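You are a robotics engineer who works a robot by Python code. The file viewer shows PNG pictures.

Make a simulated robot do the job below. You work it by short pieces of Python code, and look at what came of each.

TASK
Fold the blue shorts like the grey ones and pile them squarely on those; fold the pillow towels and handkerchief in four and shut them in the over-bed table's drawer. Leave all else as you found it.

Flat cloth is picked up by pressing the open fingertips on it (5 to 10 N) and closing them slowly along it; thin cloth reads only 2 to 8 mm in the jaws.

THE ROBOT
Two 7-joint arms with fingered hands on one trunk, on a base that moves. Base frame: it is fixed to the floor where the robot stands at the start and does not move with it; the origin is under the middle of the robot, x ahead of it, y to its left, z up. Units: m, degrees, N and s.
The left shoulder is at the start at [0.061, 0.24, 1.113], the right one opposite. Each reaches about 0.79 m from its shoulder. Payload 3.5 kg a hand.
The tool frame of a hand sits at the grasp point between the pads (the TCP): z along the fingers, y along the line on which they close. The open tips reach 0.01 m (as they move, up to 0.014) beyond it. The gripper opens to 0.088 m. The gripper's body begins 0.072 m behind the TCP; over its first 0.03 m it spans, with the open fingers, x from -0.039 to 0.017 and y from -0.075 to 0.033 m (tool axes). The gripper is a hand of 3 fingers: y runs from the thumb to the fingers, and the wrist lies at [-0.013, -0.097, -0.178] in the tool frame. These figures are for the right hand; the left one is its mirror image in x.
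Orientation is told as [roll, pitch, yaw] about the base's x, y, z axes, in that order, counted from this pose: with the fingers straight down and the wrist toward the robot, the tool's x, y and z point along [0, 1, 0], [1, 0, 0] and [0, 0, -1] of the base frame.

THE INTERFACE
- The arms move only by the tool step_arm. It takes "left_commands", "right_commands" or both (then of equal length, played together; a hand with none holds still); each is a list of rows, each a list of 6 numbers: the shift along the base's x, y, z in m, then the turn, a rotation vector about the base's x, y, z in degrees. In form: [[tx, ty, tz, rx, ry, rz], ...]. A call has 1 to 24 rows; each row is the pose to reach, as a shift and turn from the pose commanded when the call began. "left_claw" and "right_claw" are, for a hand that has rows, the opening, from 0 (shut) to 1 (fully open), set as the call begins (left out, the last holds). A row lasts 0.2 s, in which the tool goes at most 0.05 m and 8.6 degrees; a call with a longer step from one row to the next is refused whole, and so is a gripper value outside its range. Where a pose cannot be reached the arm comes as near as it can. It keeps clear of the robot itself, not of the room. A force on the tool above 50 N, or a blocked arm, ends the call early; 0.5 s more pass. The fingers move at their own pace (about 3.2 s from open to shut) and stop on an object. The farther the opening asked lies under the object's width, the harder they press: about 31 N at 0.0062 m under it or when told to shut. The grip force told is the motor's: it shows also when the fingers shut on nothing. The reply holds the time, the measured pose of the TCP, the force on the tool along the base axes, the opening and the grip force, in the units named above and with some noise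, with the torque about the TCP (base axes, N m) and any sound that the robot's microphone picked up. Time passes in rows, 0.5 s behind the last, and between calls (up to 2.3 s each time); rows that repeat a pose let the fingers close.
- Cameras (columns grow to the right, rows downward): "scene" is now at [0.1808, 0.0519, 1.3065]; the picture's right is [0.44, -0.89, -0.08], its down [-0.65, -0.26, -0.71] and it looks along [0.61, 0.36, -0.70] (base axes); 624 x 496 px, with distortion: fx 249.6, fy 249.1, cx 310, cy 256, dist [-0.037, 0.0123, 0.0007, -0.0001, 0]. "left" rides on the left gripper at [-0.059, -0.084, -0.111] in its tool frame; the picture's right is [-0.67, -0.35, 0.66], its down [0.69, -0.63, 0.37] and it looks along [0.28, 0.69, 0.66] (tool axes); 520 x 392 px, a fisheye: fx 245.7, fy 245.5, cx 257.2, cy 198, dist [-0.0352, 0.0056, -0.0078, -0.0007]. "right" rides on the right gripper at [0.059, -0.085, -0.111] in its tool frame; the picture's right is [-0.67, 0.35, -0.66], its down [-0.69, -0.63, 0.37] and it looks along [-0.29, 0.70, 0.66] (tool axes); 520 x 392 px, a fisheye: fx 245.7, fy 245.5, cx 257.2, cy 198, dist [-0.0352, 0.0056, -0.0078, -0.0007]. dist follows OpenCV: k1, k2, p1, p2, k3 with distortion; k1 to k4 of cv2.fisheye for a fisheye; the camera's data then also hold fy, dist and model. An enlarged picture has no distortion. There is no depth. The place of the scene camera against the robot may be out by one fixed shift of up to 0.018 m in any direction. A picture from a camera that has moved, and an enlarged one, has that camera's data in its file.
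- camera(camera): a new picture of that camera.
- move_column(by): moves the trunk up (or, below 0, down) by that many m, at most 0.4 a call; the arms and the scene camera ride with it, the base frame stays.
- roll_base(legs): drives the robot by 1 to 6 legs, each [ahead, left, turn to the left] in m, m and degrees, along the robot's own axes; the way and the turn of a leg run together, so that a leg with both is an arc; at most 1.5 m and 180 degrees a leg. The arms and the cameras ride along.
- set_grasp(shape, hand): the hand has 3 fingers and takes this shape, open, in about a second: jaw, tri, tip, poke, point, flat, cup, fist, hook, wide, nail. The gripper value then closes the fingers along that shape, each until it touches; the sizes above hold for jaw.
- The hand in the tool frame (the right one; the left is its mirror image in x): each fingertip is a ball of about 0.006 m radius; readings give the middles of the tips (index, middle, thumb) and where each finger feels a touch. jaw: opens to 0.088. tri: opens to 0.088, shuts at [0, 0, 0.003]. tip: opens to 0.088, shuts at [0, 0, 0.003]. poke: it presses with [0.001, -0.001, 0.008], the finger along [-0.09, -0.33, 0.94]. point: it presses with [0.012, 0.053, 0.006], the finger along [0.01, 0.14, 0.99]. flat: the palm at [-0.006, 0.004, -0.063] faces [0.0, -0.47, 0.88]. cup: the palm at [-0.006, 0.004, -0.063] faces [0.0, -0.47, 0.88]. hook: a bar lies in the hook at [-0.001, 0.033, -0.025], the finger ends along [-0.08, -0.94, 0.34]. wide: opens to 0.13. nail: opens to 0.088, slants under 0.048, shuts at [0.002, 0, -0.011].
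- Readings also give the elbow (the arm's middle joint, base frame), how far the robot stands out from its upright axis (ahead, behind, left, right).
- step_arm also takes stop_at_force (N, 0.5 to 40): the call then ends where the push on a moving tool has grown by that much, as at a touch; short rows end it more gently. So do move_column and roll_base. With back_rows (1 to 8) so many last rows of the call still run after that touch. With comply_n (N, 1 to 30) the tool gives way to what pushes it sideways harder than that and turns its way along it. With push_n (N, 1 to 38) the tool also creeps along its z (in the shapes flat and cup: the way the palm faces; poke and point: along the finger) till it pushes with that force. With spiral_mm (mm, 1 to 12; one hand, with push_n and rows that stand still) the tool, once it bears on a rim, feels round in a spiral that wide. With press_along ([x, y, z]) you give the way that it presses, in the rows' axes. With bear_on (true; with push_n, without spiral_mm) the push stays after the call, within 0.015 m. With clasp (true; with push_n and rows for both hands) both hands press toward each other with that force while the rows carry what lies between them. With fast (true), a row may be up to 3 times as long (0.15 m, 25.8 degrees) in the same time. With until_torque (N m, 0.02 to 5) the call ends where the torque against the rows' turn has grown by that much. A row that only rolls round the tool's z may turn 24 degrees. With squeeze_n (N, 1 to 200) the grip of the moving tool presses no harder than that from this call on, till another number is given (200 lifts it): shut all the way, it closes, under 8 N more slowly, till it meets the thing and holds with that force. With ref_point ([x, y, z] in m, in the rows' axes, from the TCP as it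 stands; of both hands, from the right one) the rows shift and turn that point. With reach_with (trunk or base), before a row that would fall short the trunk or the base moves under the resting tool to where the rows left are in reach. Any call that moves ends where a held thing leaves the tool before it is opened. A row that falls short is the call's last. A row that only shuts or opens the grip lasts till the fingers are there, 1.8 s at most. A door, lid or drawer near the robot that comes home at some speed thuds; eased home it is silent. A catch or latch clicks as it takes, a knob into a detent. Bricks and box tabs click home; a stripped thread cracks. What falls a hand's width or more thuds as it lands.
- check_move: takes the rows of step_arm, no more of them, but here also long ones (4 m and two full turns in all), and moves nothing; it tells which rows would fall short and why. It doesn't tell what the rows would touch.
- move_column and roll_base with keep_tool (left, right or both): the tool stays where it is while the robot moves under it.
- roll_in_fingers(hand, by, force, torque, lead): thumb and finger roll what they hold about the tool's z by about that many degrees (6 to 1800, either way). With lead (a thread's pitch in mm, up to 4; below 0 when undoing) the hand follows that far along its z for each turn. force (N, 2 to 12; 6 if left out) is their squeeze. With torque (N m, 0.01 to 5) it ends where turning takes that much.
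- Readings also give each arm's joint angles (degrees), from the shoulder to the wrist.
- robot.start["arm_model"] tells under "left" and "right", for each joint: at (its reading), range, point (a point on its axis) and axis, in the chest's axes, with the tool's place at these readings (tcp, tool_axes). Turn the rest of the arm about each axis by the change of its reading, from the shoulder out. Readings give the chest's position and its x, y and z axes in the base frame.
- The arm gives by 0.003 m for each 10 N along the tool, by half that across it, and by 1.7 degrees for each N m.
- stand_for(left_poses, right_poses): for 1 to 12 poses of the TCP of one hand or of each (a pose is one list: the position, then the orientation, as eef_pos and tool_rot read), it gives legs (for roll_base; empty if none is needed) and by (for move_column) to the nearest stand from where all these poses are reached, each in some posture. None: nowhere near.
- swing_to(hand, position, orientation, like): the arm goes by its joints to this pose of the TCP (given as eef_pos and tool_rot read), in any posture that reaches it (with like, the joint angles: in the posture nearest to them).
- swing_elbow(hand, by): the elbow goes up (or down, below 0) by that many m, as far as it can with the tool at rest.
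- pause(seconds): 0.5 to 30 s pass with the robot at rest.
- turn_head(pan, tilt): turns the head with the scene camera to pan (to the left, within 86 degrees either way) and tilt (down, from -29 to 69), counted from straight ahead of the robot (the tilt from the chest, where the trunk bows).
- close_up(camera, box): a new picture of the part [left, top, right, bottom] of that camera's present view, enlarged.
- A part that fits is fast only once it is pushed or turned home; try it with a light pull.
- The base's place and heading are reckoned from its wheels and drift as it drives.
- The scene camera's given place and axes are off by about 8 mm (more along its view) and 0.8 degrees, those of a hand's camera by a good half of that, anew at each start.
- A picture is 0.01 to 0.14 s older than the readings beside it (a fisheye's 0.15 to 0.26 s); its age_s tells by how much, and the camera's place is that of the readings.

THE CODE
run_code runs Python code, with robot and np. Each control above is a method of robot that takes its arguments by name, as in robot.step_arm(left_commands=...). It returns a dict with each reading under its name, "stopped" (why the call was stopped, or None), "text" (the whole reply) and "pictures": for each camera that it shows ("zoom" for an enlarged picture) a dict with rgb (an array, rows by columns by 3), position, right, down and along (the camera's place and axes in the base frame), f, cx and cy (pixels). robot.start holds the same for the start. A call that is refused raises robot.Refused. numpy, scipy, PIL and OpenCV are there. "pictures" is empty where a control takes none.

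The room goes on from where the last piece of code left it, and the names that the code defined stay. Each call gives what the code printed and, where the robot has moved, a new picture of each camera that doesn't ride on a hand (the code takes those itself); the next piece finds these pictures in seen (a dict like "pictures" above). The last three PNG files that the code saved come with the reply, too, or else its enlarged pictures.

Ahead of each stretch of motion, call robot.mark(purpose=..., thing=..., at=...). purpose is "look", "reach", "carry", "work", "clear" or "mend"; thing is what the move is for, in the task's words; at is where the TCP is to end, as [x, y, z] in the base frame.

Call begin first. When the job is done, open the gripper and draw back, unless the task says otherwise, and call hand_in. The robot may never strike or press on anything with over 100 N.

Request:
begin()

```text
The code runs in /workdir/runs/start0.
time: 0.0
left_eef_pos: [0.3666, 0.4244, 0.9463]
left_tool_rot: [0.0, 0.0, 0.0]
left_wrist_force: [0.0, 0.0, 0.0]
left_ft_torque: [0.0, 0.0, 0.0]
left_width: 0.0877
left_gripper_force: 0.0
left_shape: jaw
left_fingertips: [[-0.0051, 0.0489, 0.0021], [0.01, 0.0501, 0.0028], [0.0001, -0.0498, 0.0008]]
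left_joint angles: [-2.7, 54.9, 38.3, 133.8, -154.4, 114.2, 159.8]
left_elbow: [0.045, 0.497, 0.955]
right_eef_pos: [0.5593, 0.0333, 0.8429]
right_tool_rot: [0.0, 0.1, 0.0]
right_wrist_force: [0.0, 0.0, 0.0]
right_ft_torque: [0.0, 0.0, 0.0]
right_width: 0.0875
right_gripper_force: 0.0
right_shape: jaw
right_fingertips: [[0.0052, 0.0489, 0.0015], [-0.0094, 0.0493, 0.003], [-0.0009, -0.05, 0.0017]]
right_joint angles: [107.9, 24.6, -106.4, 87.3, -140.3, 69.4, -96.5]
right_elbow: [0.385, -0.218, 1.167]
trunk travel left (down, up): [-0.197, 0.257]
robot x, y, heading: [-0.0022, 0.0001, 0.0]
stands out: [0.62, 0.24, 0.57, 0.3]
chest position: [0.0259, 0.0018, 1.119]
chest axes: [[0.9842, -0.0003, -0.177], [0.0, 1.0, -0.0017], [0.177, 0.0016, 0.9842]]
head pan, tilt: [26.6, 35.4]
at 0 s; pictures: scene
```

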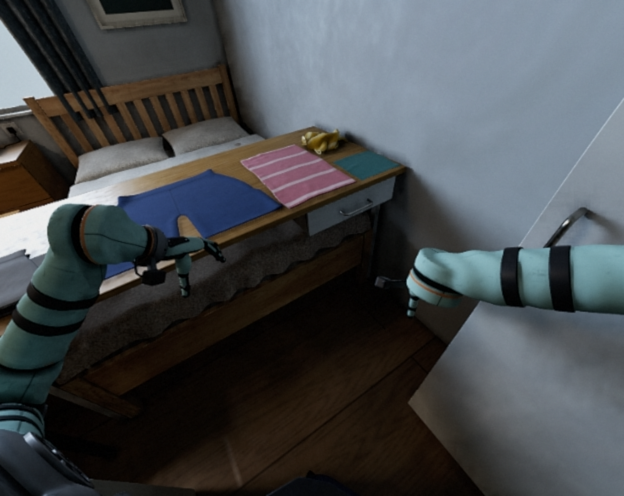

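```python
import numpy as np, cv2, json
from PIL import Image
print(robot.start.keys())
for k,v in robot.start['pictures'].items():
    print(k,{a:b for a,b in v.items() if a!='rgb'})
print(json.dumps(robot.start['arm_model']))
r=robot.close_up(camera='scene',box=[220,110,420,260]); Image.fromarray(r['pictures']['zoom']['rgb']).save('a.png')
print({a:b for a,b in r['pictures']['zoom'].items() if a!='rgb'}, r['pictures']['zoom']['rgb'].shape)
r=robot.close_up(camera='scene',box=[0,140,300,350]); Image.fromarray(r['pictures']['zoom']['rgb']).save('b.png')
r=robot.camera(camera='left'); Image.fromarray(r['pictures']['left']['rgb']).save('c.png')
print({a:b for a,b in r['pictures']['left'].items() if a!='rgb'})
```

```text
dict_keys(['stopped', 'text', 'time', 'left_eef_pos', 'left_tool_rot', 'left_wrist_force', 'left_ft_torque', 'left_width', 'left_gripper_force', 'left_shape', 'left_fingertips', 'left_joint angles', 'left_elbow', 'right_eef_pos', 'right_tool_rot', 'right_wrist_force', 'right_ft_torque', 'right_width', 'right_gripper_force', 'right_shape', 'right_fingertips', 'right_joint angles', 'right_elbow', 'trunk travel left (down, up)', 'robot x, y, heading', 'stands out', 'chest position', 'chest axes', 'head pan, tilt', 'pictures', 'arm_model'])
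scene {'position': array([0.1808, 0.0519, 1.3065]), 'right': array([ 0.4413, -0.894 , -0.0779]), 'down': array([-0.6536, -0.2608, -0.7104]), 'along': array([ 0.6148,  0.3644, -0.6994]), 'f': 249.6, 'cx': 310.0, 'cy': 256.0, 'fy': 249.1, 'dist': array([-0.037 ,  0.0123,  0.0007, -0.0001,  0.    ]), 'model': 'radial', 'age_s': 0.042}
right {'position': array([0.4748, 0.0928, 0.9538]), 'right': array([ 0.3486, -0.6699,  0.6555]), 'down': array([-0.6295, -0.6856, -0.3659]), 'along': array([ 0.6945, -0.285 , -0.6607]), 'f': 245.7, 'cx': 257.2, 'cy': 198.0, 'fy': 245.5, 'dist': array([-0.0352,  0.0056, -0.0078, -0.0007]), 'model': 'fisheye', 'age_s': 0.205}
left {'position': array([0.2827, 0.365 , 1.0573]), 'right': array([-0.3487, -0.6695, -0.6559]), 'down': array([-0.6287,  0.6861, -0.3661]), 'along': array([ 0.6951,  0.2846, -0.6602]), 'f': 245.7, 'cx': 257.2, 'cy': 198.0, 'fy': 245.5, 'dist': array([-0.0352,  0.0056, -0.0078, -0.0007]), 'model': 'fisheye', 'age_s': 0.204}
{"left": {"at": [-2.73, 54.94, 38.25, 133.84, -154.37, 114.22, 159.84], "range": [[-66.0, 170.0], [-23.0, 147.0], [-147.0, 147.0], [2.0, 144.0], [-164.0, 164.0], [-164.0, 164.0], [-172.0, 172.0]], "point": [[0.0365, 0.1712, 0.0011], [0.0355, 0.2385, 0.0012], [0.0323, 0.3126, -0.0505], [0.0478, 0.4958, -0.1575], [0.1182, 0.4925, -0.0924], [0.2354, 0.4335, 0.051], [0.2758, 0.4336, 0.0137]], "axis": [[0.0011, -0.9549, -0.2971], [0.999, 0.0145, -0.0426], [0.0363, -0.8192, 0.5723], [0.5976, -0.4413, -0.6695], [-0.6029, 0.3032, -0.738], [-0.5701, 0.8125, 0.1218], [-0.7353, -0.0019, 0.6777]], "slides": [false, false, false, false, false, false, false], "tcp": [0.3626, 0.4213, -0.1066], "tool_axes": [[0.0, 1.0, 0.0028], [0.9838, -0.0005, 0.1794], [0.1794, 0.0027, -0.9838]]}, "right": {"at": [107.89, 24.58, -106.44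, 87.27, -140.27, 69.39, -96.52], "range": [[-66.0, 170.0], [-23.0, 147.0], [-147.0, 147.0], [2.0, 144.0], [-164.0, 164.0], [-164.0, 164.0], [-172.0, 172.0]], "point": [[0.0366, -0.1749, 0.0005], [0.0555, -0.2346, 0.0253], [0.1407, -0.2376, 0.0553], [0.3454, -0.2203, 0.1108], [0.3952, -0.1457, 0.0767], [0.4438, 0.0173, -0.0173], [0.4842, 0.0174, -0.0546]], "axis": [[-0.0006, -0.9558, 0.294], [0.3099, -0.2797, -0.9087], [0.9428, -0.0332, 0.3317], [-0.2624, 0.5398, 0.7998], [0.2503, 0.8386, -0.4839], [-0.216, 0.1005, -0.9712], [0.7349, 0.0024, -0.6782]], "slides": [false, false, false, false, false, false, false], "tcp": [0.5709, 0.0305, -0.1749], "tool_axes": [[-0.0009, 1.0, 0.0025], [0.9839, 0.0005, 0.1788], [0.1788, 0.0026, -0.9839]]}}
{'position': array([0.1808, 0.0519, 1.3065]), 'right': array([ 0.4413, -0.894 , -0.0779]), 'down': array([-0.6536, -0.2608, -0.7104]), 'along': array([ 0.6148,  0.3644, -0.6994]), 'f': 765.6, 'cx': 280.3, 'cy': 470.6, 'age_s': 0.042} (497, 624, 3)
{'position': array([0.2827, 0.365 , 1.0573]), 'right': array([-0.3487, -0.6695, -0.6559]), 'down': array([-0.6287,  0.6861, -0.3661]), 'along': array([ 0.6951,  0.2846, -0.6602]), 'f': 245.7, 'cx': 257.2, 'cy': 198.0, 'fy': 245.5, 'dist': array([-0.0352,  0.0056, -0.0078, -0.0007]), 'model': 'fisheye', 'age_s': 0.204}
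at 0 s; pictures: a.png, b.png, c.png
```

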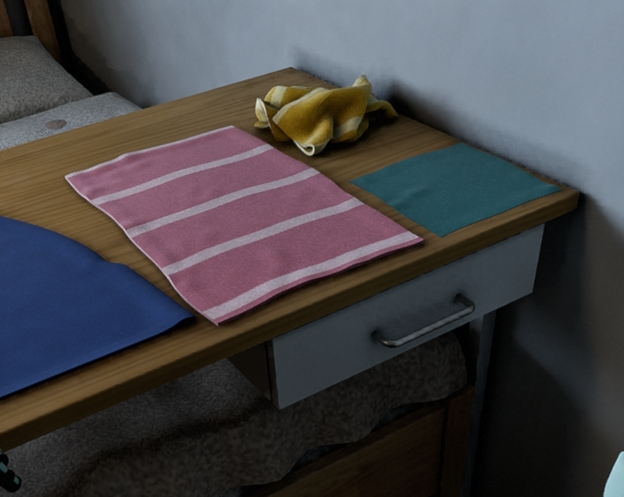

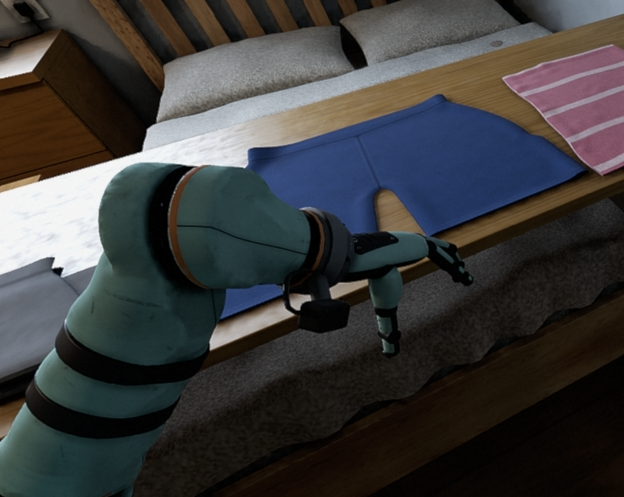

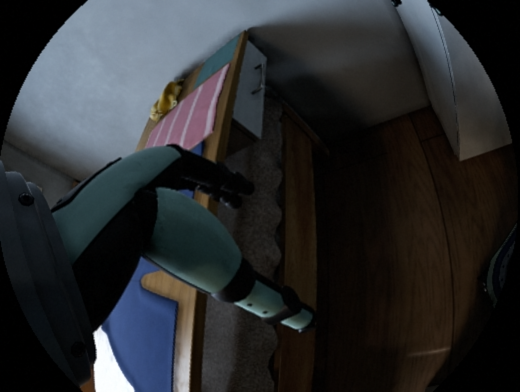

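```python
from scipy.spatial.transform import Rotation as Rot
def ray(p,u,v):
    f=p['f']; fy=p.get('fy',f)
    K=np.array([[f,0,p['cx']],[0,fy,p['cy']],[0,0,1.]])
    pt=np.array([[[u,v]]],float)
    if 'dist' in p and p.get('model')=='fisheye':
        n=cv2.fisheye.undistortPoints(pt,K,np.array(p['dist'],float))[0,0]
    elif 'dist' in p:
        n=cv2.undistortPoints(pt,K,np.array(p['dist'],float))[0,0]
    else:
        n=np.array([(u-p['cx'])/f,(v-p['cy'])/fy])
    d=n[0]*np.array(p['right'])+n[1]*np.array(p['down'])+np.array(p['along'])
    return np.array(p['position']),d/np.linalg.norm(d)
def onz(p,u,v,z):
    o,d=ray(p,u,v); return o+d*(z-o[2])/d[2]
def proj(p,P):
    P=np.atleast_2d(np.array(P,float))-np.array(p['position'])
    c=np.stack([P@np.array(p['right']),P@np.array(p['down']),P@np.array(p['along'])],1)
    f=p['f']; fy=p.get('fy',f)
    if p.get('model')=='fisheye':
        r=np.hypot(c[:,0],c[:,1]); th=np.arctan2(r,c[:,2]); k=p['dist']
        td=th*(1+k[0]*th**2+k[1]*th**4+k[2]*th**6+k[3]*th**8)
        s=td/np.maximum(r,1e-9); x=c[:,0]*s; y=c[:,1]*s
        bad=th>1.45
    else:
        x=c[:,0]/c[:,2]; y=c[:,1]/c[:,2]; bad=(c[:,2]<=0.01)|(np.hypot(x,y)>1.9)
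        if 'dist' in p:
            k=p['dist']; r2=x*x+y*y; g=1+k[0]*r2+k[1]*r2*r2+k[4]*r2**3
            x,y=x*g+2*k[2]*x*y+k[3]*(r2+2*x*x), y*g+k[2]*(r2+2*y*y)+2*k[3]*x*y
    o=np.stack([x*f+p['cx'],y*fy+p['cy']],1); o[bad]=-1e4
    return o
def tri(obs):
    A=np.zeros((3,3));b=np.zeros(3); rs=[ray(*o) for o in obs]
    for o,d in rs:
        M=np.eye(3)-np.outer(d,d);A+=M;b+=M@o
    P=np.linalg.solve(A,b)
    return P,[float(np.linalg.norm(np.cross(P-o,d))) for o,d in rs]
def save(p,name,s=1):
    im=Image.fromarray(p['rgb'] if isinstance(p,dict) else p)
    if s!=1: im=im.resize((int(im.width*s),int(im.height*s)),Image.BICUBIC)
    im.save(name)
def zoom(cam,box,name=None):
    p=robot.close_up(camera=cam,box=[int(b) for b in box])['pictures']['zoom']
    if name: save(p,name)
    return p
def cam(c): return robot.camera(camera=c)['pictures'][c]
np.set_printoptions(precision=4,suppress=True,linewidth=160)
S0=robot.start['pictures']['scene']; L0=cam('left'); R0=cam('right')
Z0a=zoom('scene',[220,110,420,260]); Z0b=zoom('scene',[0,140,300,350])
ZL0=zoom('left',[130,10,300,170],'a.png'); save(R0,'b.png')
robot.mark(purpose='look',thing='grey shorts and over-bed table',at=[0.3666,0.4244,0.9463])
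r=robot.turn_head(pan=80,tilt=35); print(r['text'])
```

```text
time: 1.6
left_eef_pos: [0.3666, 0.4244, 0.9467]
left_tool_rot: [-0.1, 0.1, 0.0]
left_wrist_force: [-0.3, 0.8, 1.1]
left_ft_torque: [-0.08, 0.07, -0.08]
left_width: 0.0877
left_gripper_force: 0.0
left_shape: jaw
left_fingertips: [[-0.0051, 0.0489, 0.0021], [0.01, 0.0501, 0.0028], [0.0001, -0.0498, 0.0008]]
left_joint angles: [-2.7, 55.0, 38.3, 133.8, -154.3, 114.3, 159.9]
left_elbow: [0.045, 0.498, 0.955]
right_eef_pos: [0.5591, 0.033, 0.8427]
right_tool_rot: [-0.1, 0.1, 0.0]
right_wrist_force: [-0.4, -0.2, 0.6]
right_ft_torque: [0.08, 0.03, -0.01]
right_width: 0.0877
right_gripper_force: 0.0
right_shape: jaw
right_fingertips: [[0.0052, 0.0489, 0.0015], [-0.0094, 0.0493, 0.003], [-0.0009, -0.05, 0.0017]]
right_joint angles: [107.9, 24.6, -106.5, 87.3, -140.2, 69.4, -96.6]
right_elbow: [0.385, -0.218, 1.167]
trunk travel left (down, up): [-0.197, 0.257]
robot x, y, heading: [-0.0022, 0.0001, 0.0]
stands out: [0.62, 0.24, 0.57, 0.3]
chest position: [0.0258, 0.0019, 1.119]
chest axes: [[0.9842, -0.0003, -0.177], [0.0, 1.0, -0.0017], [0.177, 0.0017, 0.9842]]
head pan, tilt: [80.1, 34.9]
at 2 s; pictures: scene, a.png, b.png
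```

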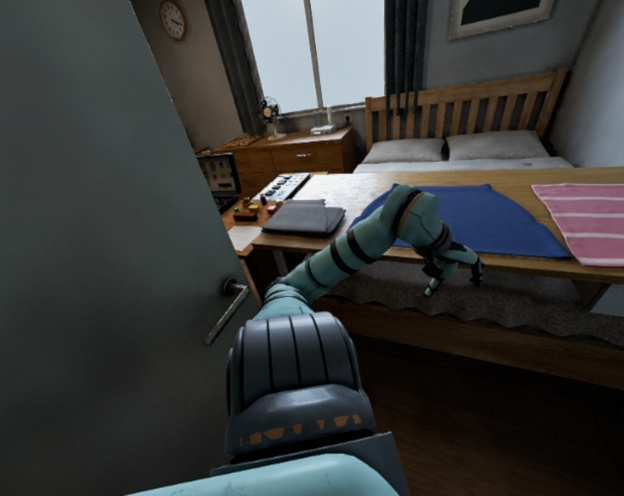

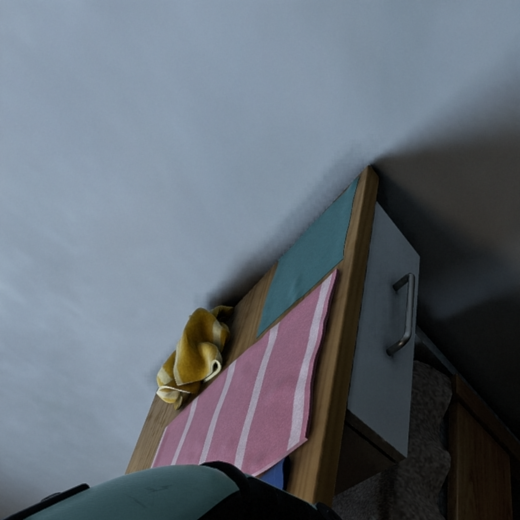

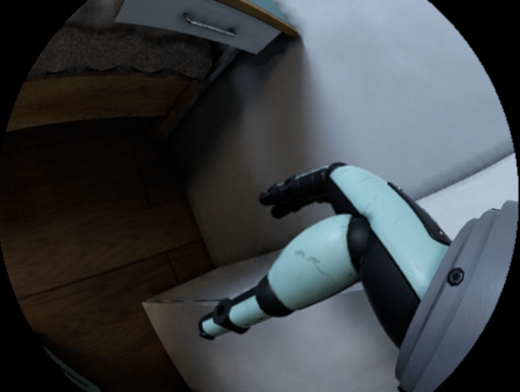

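```python
S1=seen['scene']
print({a:b for a,b in S1.items() if a!='rgb'})
Z1a=zoom('scene',[245,175,365,265],'a.png')
Z1b=zoom('scene',[330,160,600,290],'b.png')
ZR0=zoom('right',[100,0,330,110],'c.png')
for name,obs in {
 'table corner':[(Z0a,579,191),(ZL0,371,166)],
 'pink NR':[(Z0a,424,241),(ZL0,337,269)],
 'pink NL':[(Z0a,218,325),(ZL0,307,439)],
 'drawer BR':[(Z0a,533,292),(ZL0,419,257)],
 'drawer BL':[(Z0a,279,409),(ZL0,407,457)],
 'teal NR':[(Z0a,561,187),(ZL0,360,176)]}.items():
    print(name,tri(obs))
```

```text
{'position': array([0.1022, 0.112 , 1.3215]), 'right': array([ 0.9694, -0.1731, -0.174 ]), 'down': array([-0.2425, -0.5651, -0.7886]), 'along': array([ 0.0381,  0.8066, -0.5898]), 'f': 249.6, 'cx': 310.0, 'cy': 256.0, 'fy': 249.1, 'dist': array([-0.037 ,  0.0123,  0.0007, -0.0001,  0.    ]), 'model': 'radial', 'age_s': 0.025}
table corner (array([1.2604, 0.1675, 0.8093]), [0.002220190287472756, 0.002220190287472517])
pink NR (array([1.0554, 0.3217, 0.818 ]), [0.0018644336945855878, 0.0018644336945854378])
pink NL (array([0.8054, 0.485 , 0.8127]), [0.0018435552727576496, 0.0018435552727576374])
drawer BR (array([1.221 , 0.2005, 0.6699]), [0.0007878514478569586, 0.000787851447856885])
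drawer BL (array([0.8402, 0.4346, 0.6717]), [0.0002507154805182899, 0.00025071548051834965])
teal NR (array([1.2519, 0.191 , 0.816 ]), [0.00197042423599197, 0.001970424235991702])
at 2 s; pictures: a.png, b.png, c.png
```

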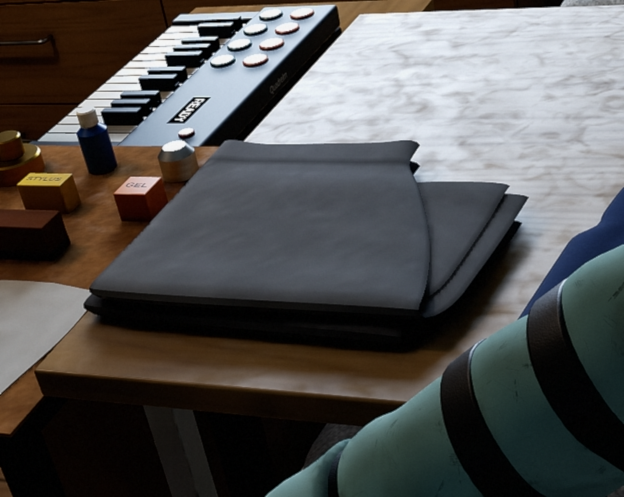

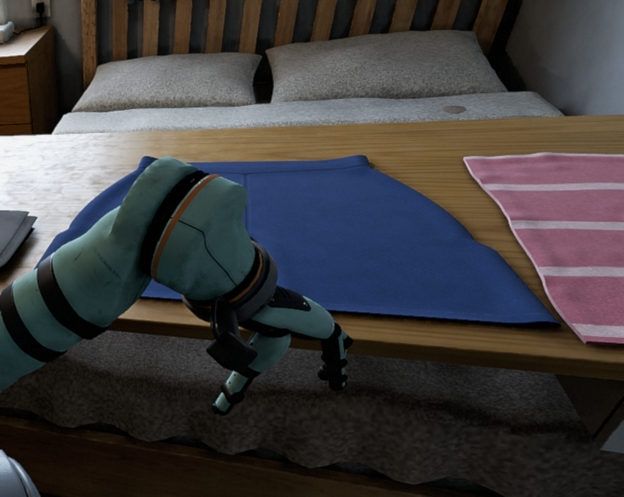

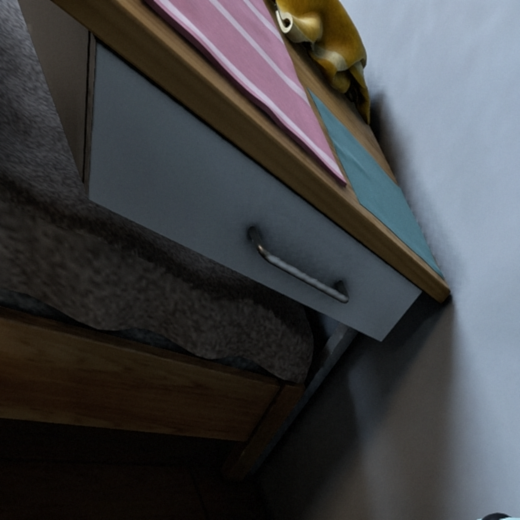

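```python
ZT=0.81
for nm,o in {'cornerR':(Z0a,579,191),'farR':(Z0a,291,67),'edge':(Z0a,0,397),'cornerL':(Z1a,36,371),'farL':(Z1a,360,14),'edgeL':(Z1a,400,403),'e3':(Z1b,624,367),'e4':(Z1b,120,320)}.items():
    print(nm,onz(*o,ZT))
def ortho(p,org,ang,xr,yr,z,s=500):
    a=np.radians(ang); ex=np.array([np.cos(a),np.sin(a),0]); ey=np.array([-np.sin(a),np.cos(a),0])
    xs=np.arange(xr[0],xr[1],1/s); ys=np.arange(yr[1],yr[0],-1/s)
    X,Y=np.meshgrid(xs,ys)
    P=np.array([org[0],org[1],z])+X[...,None]*ex+Y[...,None]*ey
    uv=proj(p,P.reshape(-1,3)).reshape(*X.shape,2).astype(np.float32)
    return cv2.remap(p['rgb'],uv[...,0],uv[...,1],cv2.INTER_CUBIC)
def grid(im,xr,yr,s,step=0.1):
    im=im.copy(); ov=im.copy()
    for x in np.arange(np.ceil(xr[0]/step-1e-6)*step,xr[1],step):
        u=int(round((x-xr[0])*s)); cv2.line(ov,(u,0),(u,im.shape[0]),(255,255,0),1)
    for y in np.arange(np.ceil(yr[0]/step-1e-6)*step,yr[1],step):
        v=int(round((yr[1]-y)*s)); cv2.line(ov,(0,v),(im.shape[1],v),(255,255,0),1)
    im=cv2.addWeighted(im,0.75,ov,0.25,0)
    for x in np.arange(np.ceil(xr[0]/step-1e-6)*step,xr[1],step):
        u=int(round((x-xr[0])*s)); cv2.putText(im,'%.2f'%x,(u+1,10),0,0.35,(255,255,0),1)
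    for y in np.arange(np.ceil(yr[0]/step-1e-6)*step,yr[1],step):
        v=int(round((yr[1]-y)*s)); cv2.putText(im,'%.2f'%y,(0,v-1),0,0.35,(255,255,0),1)
    return im
def gam(im,g=0.6): return (255*(im/255.)**g).astype(np.uint8)
xr=(-0.9,1.3);yr=(0.6,1.6)
a=grid(gam(ortho(S0,(0,0),-32,xr,yr,ZT,500)),xr,yr,500); b=grid(gam(ortho(S1,(0,0),-32,xr,yr,ZT,500)),xr,yr,500)
save(np.vstack([a,b]),'a.png')
save(gam(S0['rgb'],0.5),'b.png',1.6); save(gam(S1['rgb'],0.5),'c.png',1.6)
```

```text
cornerR [1.2635 0.1689 0.81  ]
farR [1.6514 0.7973 0.81  ]
edge [0.606  0.6425 0.81  ]
cornerL [-0.0752  0.991   0.81  ]
farL [0.307 1.622 0.81 ]
edgeL [0.1827 0.8309 0.81  ]
e3 [0.7997 0.4393 0.81  ]
e4 [0.3611 0.7159 0.81  ]
at 2 s; pictures: a.png, b.png, c.png
```

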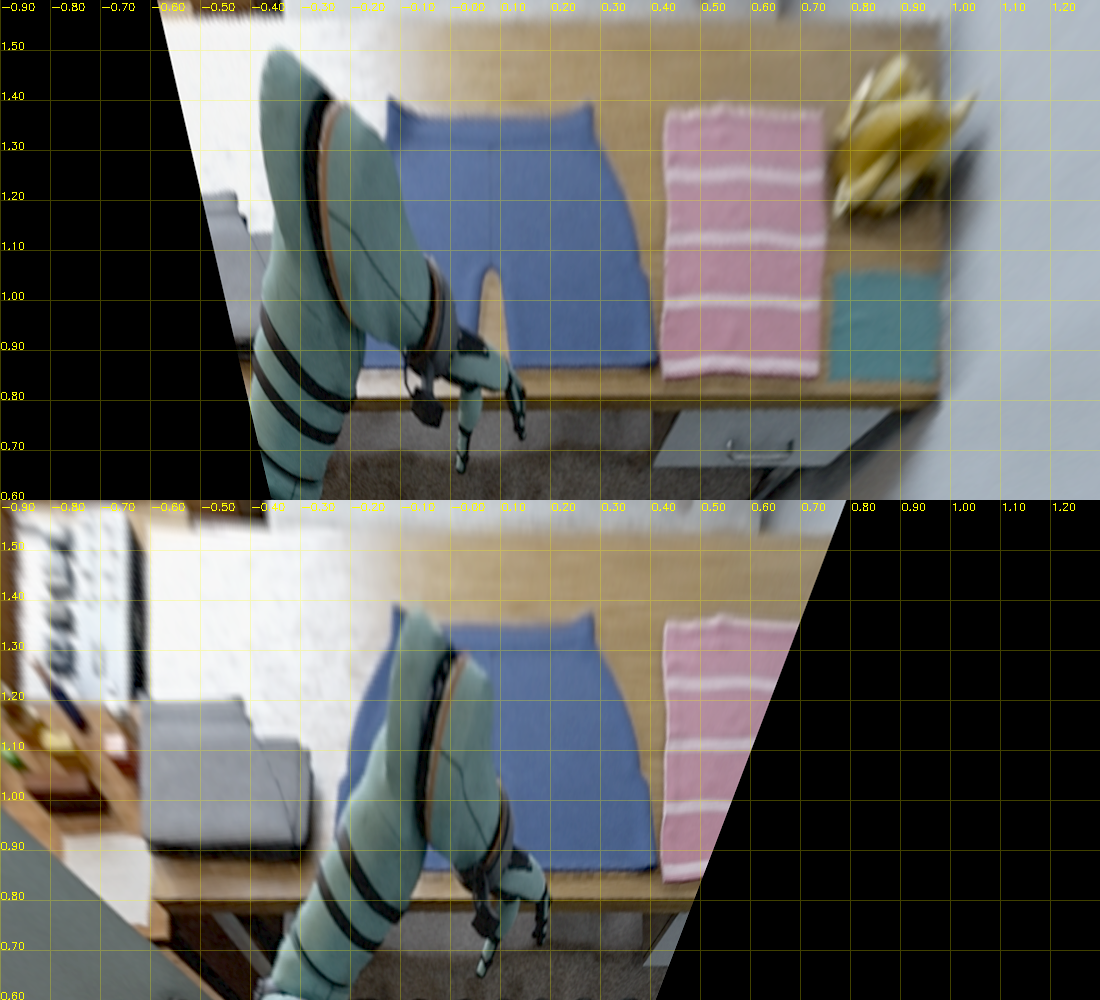

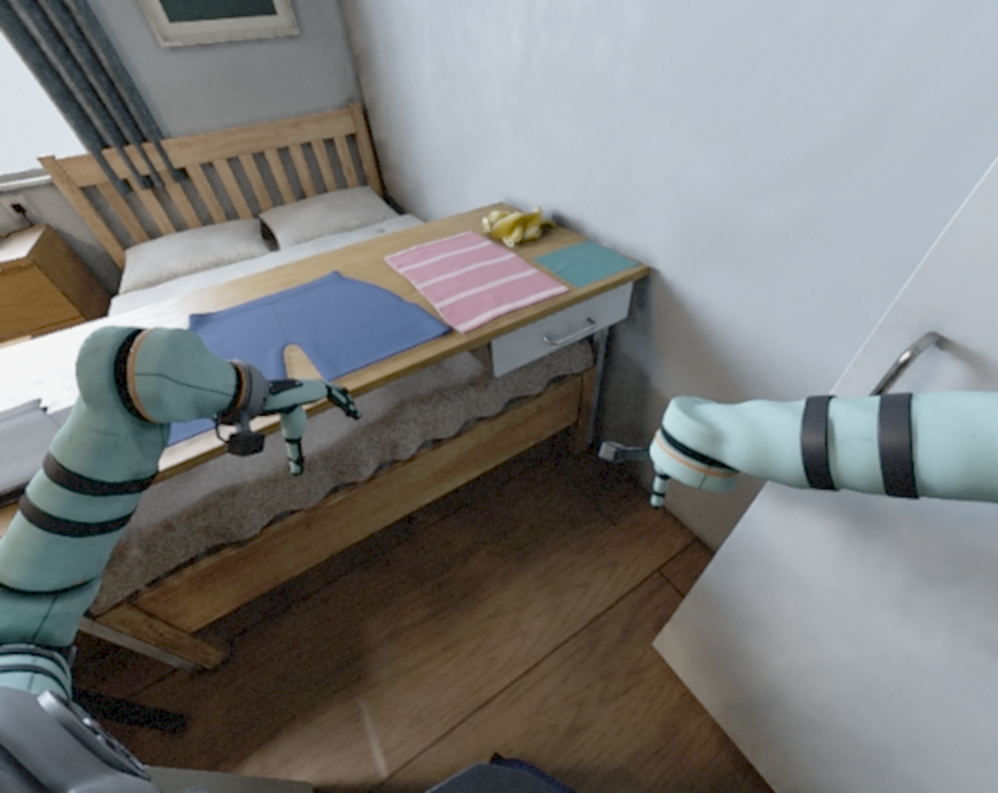

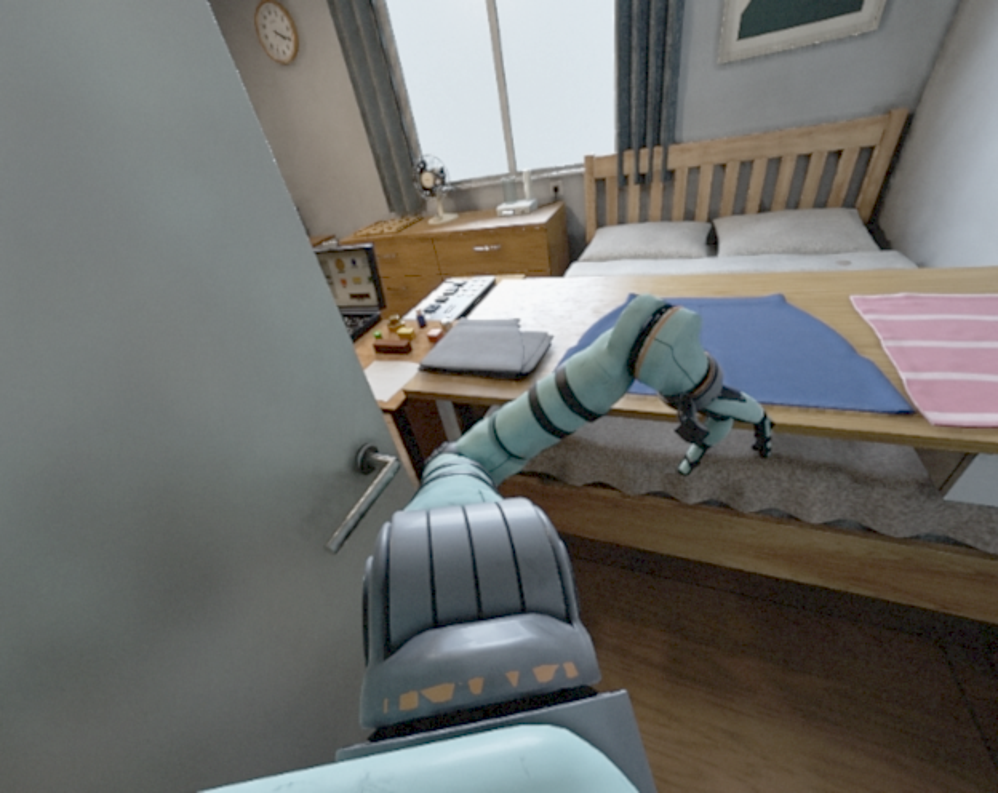

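```python
A0=-32
def toT(P,ang=None):
    a=np.radians(A0 if ang is None else ang); P=np.array(P,float)
    return np.array([P[0]*np.cos(a)+P[1]*np.sin(a),-P[0]*np.sin(a)+P[1]*np.cos(a)]+list(P[2:]))
xr=(-1.0,1.3);yr=(-0.6,1.4)
ims=[grid(gam(ortho(p,(0,0),A0,xr,yr,0,250),0.45),xr,yr,250,0.2) for p in (S0,S1,L0,R0)]
save(np.vstack([np.hstack(ims[:2]),np.hstack(ims[2:])]),'a.png')
print('right door corner',toT(onz(S0,409,403,0)),toT(onz(S0,484,495,0)))
for z in (0.95,1.0,1.05):
    print('left handle',z,toT(onz(S1,229,287,z)),toT(onz(S1,246,290,z)),toT(onz(S1,208,343,z)),'right handle',toT(onz(S0,583,211,z)))
for uv in [(130,0),(200,180),(262,305)]:
    o,d=ray(S1,*uv); print(toT(o),toT(d), np.degrees(np.arctan2(toT(d)[1],toT(d)[0])))
save(gam(L0['rgb'],0.5),'b.png',1.6);save(gam(R0['rgb'],0.5),'c.png',1.6)
```

```text
right door corner [0.6012 0.2345 0.    ] [ 0.5983 -0.1292  0.    ]
left handle 0.95 [-0.3733  0.4484  0.95  ] [-0.3239  0.4488  0.95  ] [-0.3176  0.3073  0.95  ] right handle [0.8668 0.222  0.95  ]
left handle 1.0 [-0.3194  0.4081  1.    ] [-0.2766  0.4085  1.    ] [-0.2712  0.286   1.    ] right handle [0.7629 0.2105 1.    ]
left handle 1.05 [-0.2655  0.3679  1.05  ] [-0.2293  0.3682  1.05  ] [-0.2248  0.2647  1.05  ] right handle [0.659 0.199 1.05 ]
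[0.0273 0.1491 1.3215] [-0.7174  0.6579  0.2292] 137.47581524650158
[0.0273 0.1491 1.3215] [-0.7306  0.6405 -0.2366] 138.7630617534567
[0.0273 0.1491 1.3215] [-0.5329  0.4952 -0.6861] 137.09936763906197
at 2 s; pictures: a.png, b.png, c.png
```

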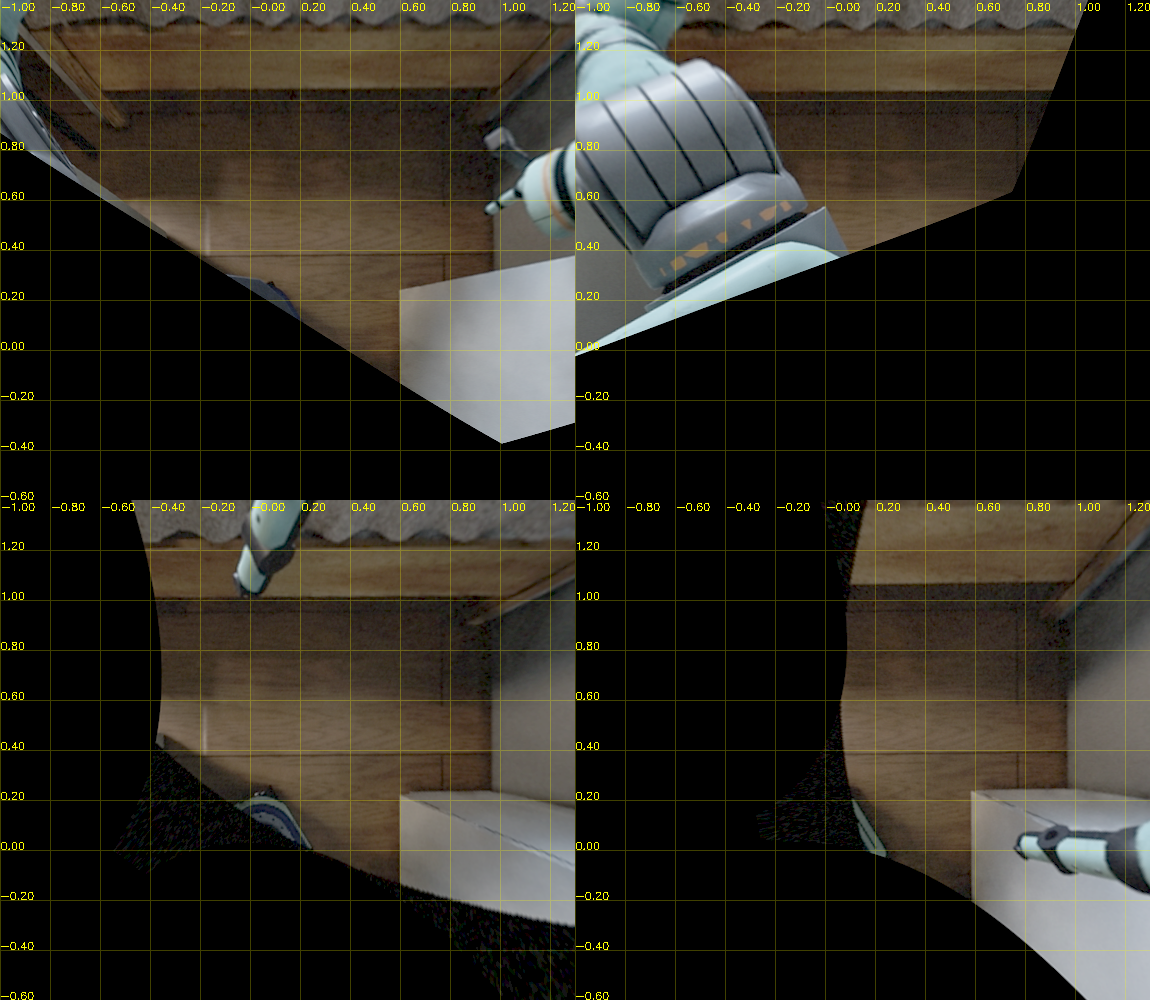

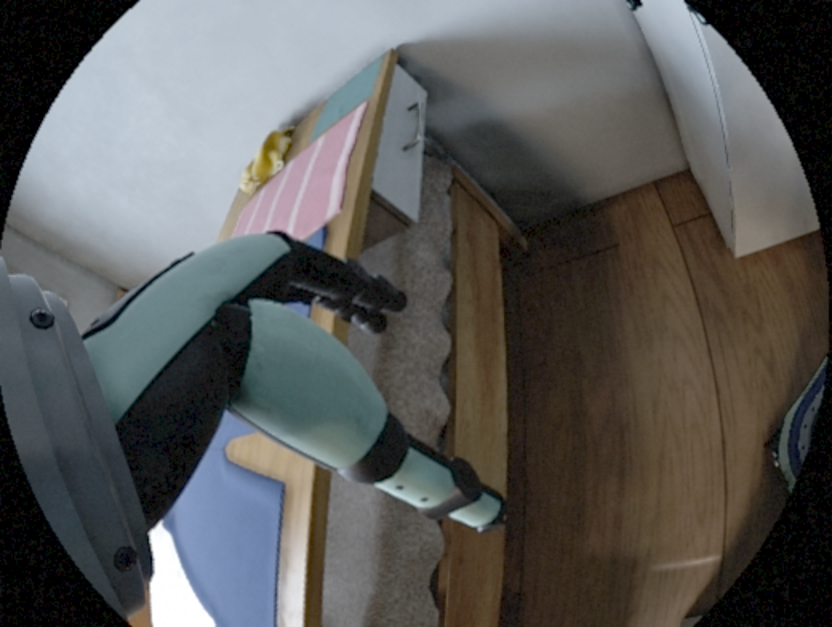

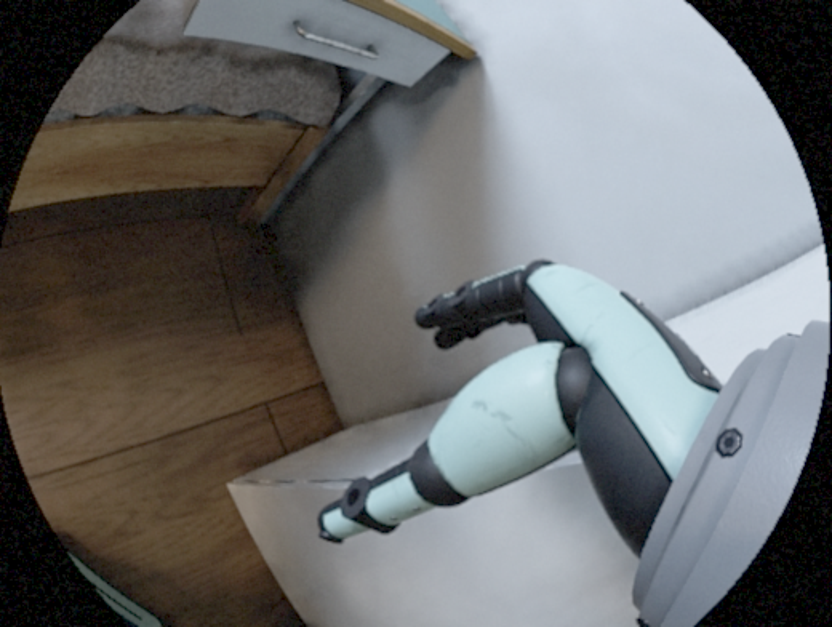

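```python
from scipy.optimize import least_squares
AM=robot.start['arm_model']
RB=np.array([[0,1,0],[1,0,0],[0,0,-1.]]).T
def Rtool(rpy): return Rot.from_euler('xyz',rpy,degrees=True).as_matrix()@RB
def rpy_of(R): return Rot.from_matrix(R@RB.T).as_euler('xyz',degrees=True)
def rod(a,t):
    K=np.array([[0,-a[2],a[1]],[a[2],0,-a[0]],[-a[1],a[0],0]]); return np.eye(3)+np.sin(t)*K+(1-np.cos(t))*K@K
MD={}
for h in AM:
    m=AM[h]; ax=np.array(m['axis']); ax/=np.linalg.norm(ax,axis=1)[:,None]
    MD[h]=dict(at=np.array(m['at']),ax=ax,pt=np.array(m['point']),tcp=np.array(m['tcp']),R=Rot.from_matrix(np.array(m['tool_axes']).T).as_matrix(),rg=np.array(m['range']))
def fk(h,q,ch):
    m=MD[h]; R=ch[1].copy(); t=ch[0].copy(); pts=[];axs=[]
    for i in range(7):
        pts.append(R@m['pt'][i]+t); axs.append(R@m['ax'][i])
        Ri=rod(m['ax'][i],np.radians(q[i]-m['at'][i]))
        t=t+R@(m['pt'][i]-Ri@m['pt'][i]); R=R@Ri
    return R@m['tcp']+t,R@m['R'],np.array(pts),np.array(axs)
def chest(r): return np.array(r['chest position'],float),np.array(r['chest axes'],float).T
ST=r
for h in ('left','right'):
    p,R,pts,axs=fk(h,ST[h+'_joint angles'],chest(ST)); print(h,p,rpy_of(R)); print(pts)
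    print('upper',np.linalg.norm(pts[3]-pts[1]),'fore',np.linalg.norm(pts[5]-pts[3]))
def ik(h,P,R,ch,q0,w=0.0005,elb=None,we=0.05):
    m=MD[h]
    def f(q):
        p,Rr,pts,_=fk(h,q,ch)
        e=[p-P,0.2*Rot.from_matrix(Rr@R.T).as_rotvec(),w*np.radians(q-q0)]
        if elb is not None: e.append(we*(pts[3]-elb))
        return np.concatenate(e)
    q0=np.array(q0,float)
    s=least_squares(f,np.clip(q0,m['rg'][:,0]+2.1,m['rg'][:,1]-2.1),bounds=(m['rg'][:,0]+2,m['rg'][:,1]-2),x_scale=50)
    p,Rr,pts,_=fk(h,s.x,ch)
    return s.x,np.linalg.norm(p-P),np.degrees(np.linalg.norm(Rot.from_matrix(Rr@R.T).as_rotvec())),pts
for x in (0.6,0.7,0.8,0.9,1.0):
    rr=robot.stand_for(left_poses=[[x,0.24,0.815,0,0,0]]); print(x,rr['text'])
for x in (0.6,0.7,0.8,0.9):
    rr=robot.check_move(left_commands=[[x-0.3666,0.24-0.4244,0.815-0.9463,0,0,0]]); print(x,rr['text'])
```

```text
left [0.3638 0.4229 0.9496] [-0.0268 -0.1043  0.0304]
[[0.0619 0.1731 1.1133]
 [0.061  0.2404 1.1135]
 [0.0487 0.3145 1.0631]
 [0.0451 0.4976 0.955 ]
 [0.1259 0.4944 1.0066]
 [0.2666 0.4356 1.1272]
 [0.2997 0.4356 1.0833]]
upper 0.3025521629903876 fore 0.28730644956389956
right [0.5565 0.0314 0.8454] [-0.0487 -0.0418  0.0448]
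[[ 0.0619 -0.173   1.1133]
 [ 0.0849 -0.2327  1.1345]
 [ 0.1741 -0.2357  1.149 ]
 [ 0.3854 -0.2184  1.1673]
 [ 0.4283 -0.1439  1.1248]
 [ 0.4595  0.0188  1.0232]
 [ 0.4926  0.0187  0.9793]]
upper 0.3025803597676186 fore 0.28730472410467145
0.6 legs: []
by: 0.0
0.7 legs: [[0.075, 0.0, 0.0]]
by: -0.1
0.8 legs: [[0.15, 0.0, 0.0]]
by: -0.1
0.9 legs: [[0.225, 0.0, 0.0]]
by: -0.1
1.0 legs: [[0.375, 0.15, 0.0]]
by: -0.1
0.6 left hand would fall short: row 1 (row 1: joint 5, 7 at its end (1 is at the shoulder); short by 0.222 m and 1.0 degrees; another posture of the arm reaches the last pose; with reach_with the robot looks for a place from which the rows are in reach)
left fingertips at the last pose, as now bent (base frame): [[0.648, 0.234, 0.815], [0.649, 0.248, 0.814], [0.549, 0.239, 0.816]]
0.7 left hand would fall short: row 1 (row 1: joint 5, 7 at its end (1 is at the shoulder); short by 0.281 m and 0.0 degrees; another posture of the arm reaches the last pose; with reach_with the robot looks for a place from which the rows are in reach)
left fingertips at the last pose, as now bent (base frame): [[0.748, 0.234, 0.815], [0.749, 0.248, 0.814], [0.649, 0.239, 0.816]]
0.8 left hand would fall short: row 1 (row 1: joint 5, 7 at its end (1 is at the shoulder); short by 0.331 m and 1.0 degrees; the last pose is in reach with the trunk moved by -0.15 m; with reach_with the robot looks for a place from which the rows are in reach)
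left fingertips at the last pose, as now bent (base frame): [[0.848, 0.234, 0.815], [0.849, 0.248, 0.814], [0.749, 0.239, 0.816]]
0.9 left hand would fall short: row 1 (row 1: joint 5, 7 at its end (1 is at the shoulder); short by 0.35 m and 1.0 degrees; no clear posture reaches the last pose from here; it does with the base 0.1 m ahead and 0.0 to the left and the trunk moved by -0.15; with reach_with the robot looks for a place from which the rows are in reach)
left fingertips at the last pose, as now bent (base frame): [[0.948, 0.234, 0.815], [0.949, 0.248, 0.814], [0.849, 0.239, 0.816]]
at 2 s; pictures: scene
```

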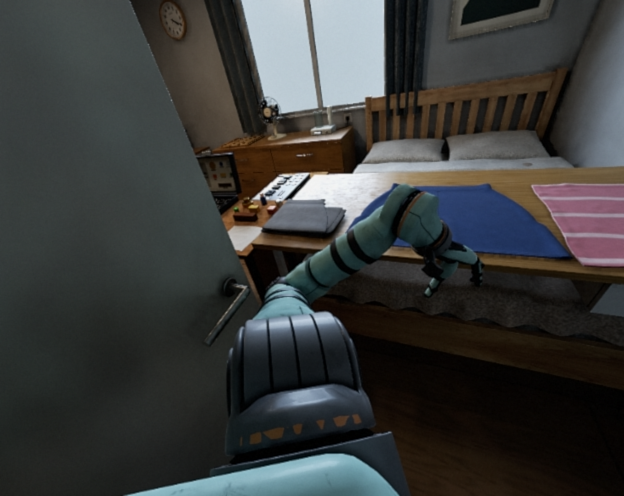

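```python
ch=chest(ST)
rng=np.random.default_rng(0)
def allsol(h,P,R,ch,n=25,elb=None):
    out=[]
    m=MD[h]
    for i in range(n):
        q0=rng.uniform(m['rg'][:,0],m['rg'][:,1])
        q,e,a,pts=ik(h,np.array(P),R,ch,q0,w=1e-5,elb=elb,we=0.01)
        if e<0.003 and a<1:
            if not any(np.abs(q-o[0]).max()<8 for o in out): out.append((q,pts[3]))
    return out
for h,sg in (('left',1),('right',-1)):
    for P in ([0.38,0.2*sg,0.95],[0.62,0.2*sg,0.82]):
        print(h,P)
        for q,e in allsol(h,P,Rtool([0,0,0]),ch,n=16,elb=np.array([0.1,0.4*sg,0.95])): print('  ',q.round(0),e.round(2))
```

```text
left [0.38, 0.2, 0.95]
left [0.62, 0.2, 0.82]
   [ 48.  33. -25.  88.  53. -92.  62.] [0.28 0.36 0.93]
   [ 44.  18.  -8.  88. 162.  99. 169.] [0.27 0.3  0.89]
   [  61.   49.  -53.   89. -162.   77. -148.] [0.31 0.4  1.01]
   [113. -21. 136.  89. 115.  52.  97.] [0.32 0.05 1.12]
right [0.38, -0.2, 0.95]
right [0.62, -0.2, 0.82]
   [ 48.  33. -25.  88.  53. -92.  62.] [ 0.28 -0.36  0.93]
   [  61.   49.  -53.   89. -162.   77. -148.] [ 0.31 -0.4   1.01]
   [ 44.  18.  -8.  88. 162.  99. 169.] [ 0.27 -0.3   0.89]
   [113. -21. 136.  89. -38. -52. -56.] [ 0.32 -0.05  1.12]
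at 2 s; pictures: none, as the robot has not moved
```

```python
def ikf(h,P,R,ch,q0,it=60,pref=None,gain=0.3):
    m=MD[h]; q=np.array(q0,float); lo=m['rg'][:,0]+1.5; hi=m['rg'][:,1]-1.5; mid=(lo+hi)/2; hw=(hi-lo)/2
    for k in range(it):
        p,Rr,pts,axs=fk(h,q,ch)
        e=np.r_[P-p,0.25*Rot.from_matrix(R@Rr.T).as_rotvec()]
        J=np.vstack([np.cross(axs,p-pts).T,0.25*axs.T])
        x=(q-mid)/hw
        g=-(x**7)/hw*100*gain
        if pref is not None: g=g+0.05*np.radians(pref-q)
        free=np.ones(7)
        for _ in range(3):
            Jf=J*free
            Ji=Jf.T@np.linalg.inv(Jf@Jf.T+1e-4*np.eye(6))
            dq=Ji@e+(free*g-Ji@Jf@g if k<it-6 else 0)
            bad=((q>=hi-1e-6)&(dq>0))|((q<=lo+1e-6)&(dq<0))
            if not bad.any(): break
            free[bad]=0
        n=np.abs(dq).max()
        if n>0.25: dq*=0.25/n
        q=np.clip(q+np.degrees(dq),lo,hi)
        if n<2e-4: break
    p,Rr,pts,_=fk(h,q,ch)
    return q,np.linalg.norm(p-P),np.degrees(np.linalg.norm(Rot.from_matrix(Rr@R.T).as_rotvec())),pts
def Ry(d): return Rot.from_euler('y',d,degrees=True).as_matrix()
def Rz(d): return Rot.from_euler('z',d,degrees=True).as_matrix()
def Rx(d): return Rot.from_euler('x',d,degrees=True).as_matrix()
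QN=np.array([48,40,-35,88,53,-92,62.])
import time;t=time.time()
for nm,c in (('now',ch),('up.12',(np.array([0.0,0,1.24]),Ry(4)))):
  for yaw in (0,-45,-90,45):
    print(nm,'left yaw',yaw,' cols y=0.6..-0.3')
    for x in (0.7,0.6,0.5,0.4,0.3):
        s=''
        for y in np.arange(0.6,-0.31,-0.1):
            q,e,a,pts=ikf('left',np.array([x,y,0.815]),Rtool([0,0,yaw]),c,QN,it=30)
            mg=np.minimum(q-MD['left']['rg'][:,0],MD['left']['rg'][:,1]-q).min()
            s+=(' %3d'%mg if e<0.003 and a<1.5 else '   .')
        print(x,s)
print(time.time()-t)
p=zoom('scene',[290,190,355,242]); save(gam(p['rgb'],0.55),'a.png',1.4)
p=zoom('scene',[252,195,317,247]); save(gam(p['rgb'],0.55),'b.png',1.4)
```

```text
now left yaw 0  cols y=0.6..-0.3
0.7    .   .  42  55  53  42  28   .   .   .
0.6   30  64  60  52  50  49  37  24   .   .
0.5   63  51  36  28  25  30  38  26  13   .
0.4   48  35  19   8   5  11  24  19  12   .
0.3   28  22   5   .   .   .  11   9   2   .
now left yaw -45  cols y=0.6..-0.3
0.7    .   .   .  13  35  34   9   .   .   .
0.6    .  22  54  64  61  57  45  31   .   .
0.5   26  42  52  41  34  35  42  36  23   .
0.4   32  37  34  20  13  13  21  35  24   8
0.3   28  34  20   5   .   .   5  21  21   6
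now left yaw -90  cols y=0.6..-0.3
0.7    .   .   .   .   .   .   .   .   .   .
0.6    .   .   .  39  45  51  39   .   .   .
0.5    .  27  27  34  44  53  51  37  20   .
0.4   19  17  25  35  29  28  33  41  27   9
0.3    9  16  25  18   9   7  14  27  26  12
now left yaw 45  cols y=0.6..-0.3
0.7    .   8  42  48  40  19   .   .   .   .
0.6   50  70  59  45  36  28  20   .   .   .
0.5   61  44  34  27  21  16   8   5   .   .
0.4   43  25  14  10  13   9   1   .   .   .
0.3   29  12   .   .   .   9   1   .   .   .
up.12 left yaw 0  cols y=0.6..-0.3
0.7    .   .   .   .   .   .   .   .   .   .
0.6    .  22  53  61  52  41  28   .   .   .
0.5   36  67  58  49  47  47  34  21   .   .
0.4   57  53  38  30  28  32  36  22   5   .
0.3   52  40  25  15  13  18  30  21   5   .
up.12 left yaw -45  cols y=0.6..-0.3
0.7    .   .   .   .   .   .   .   .   .   .
0.6    .   .   .  40  51  46  33   .   .   .
0.5    .  34  54  63  57  57  44  30   8   .
0.4   25  42  54  41  35  35  42  34  18   .
0.3   33  38  38  25  18  19  26  35  19   .
up.12 left yaw -90  cols y=0.6..-0.3
0.7    .   .   .   .   .   .   .   .   .   .
0.6    .   .   .   .   .   .   .   .   .   .
0.5    .   .  22  44  50  52  40  23   .   .
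0.4    .  33  36  44  50  50  51  36  18   .
0.3   22  28  35  38  30  29  35  39  23   1
up.12 left yaw 45  cols y=0.6..-0.3
0.7    .   .   .   .   .   .   .   .   .   .
0.6    .  37  54  49  38  26   .   .   .   .
0.5   55  66  56  52  40  28  17   .   .   .
0.4   62  45  35  31  34  25  14   4   .   .
0.3   43  31  20  16  19  25  12   1   .   .
2.012655258178711
at 2 s; pictures: a.png, b.png
```

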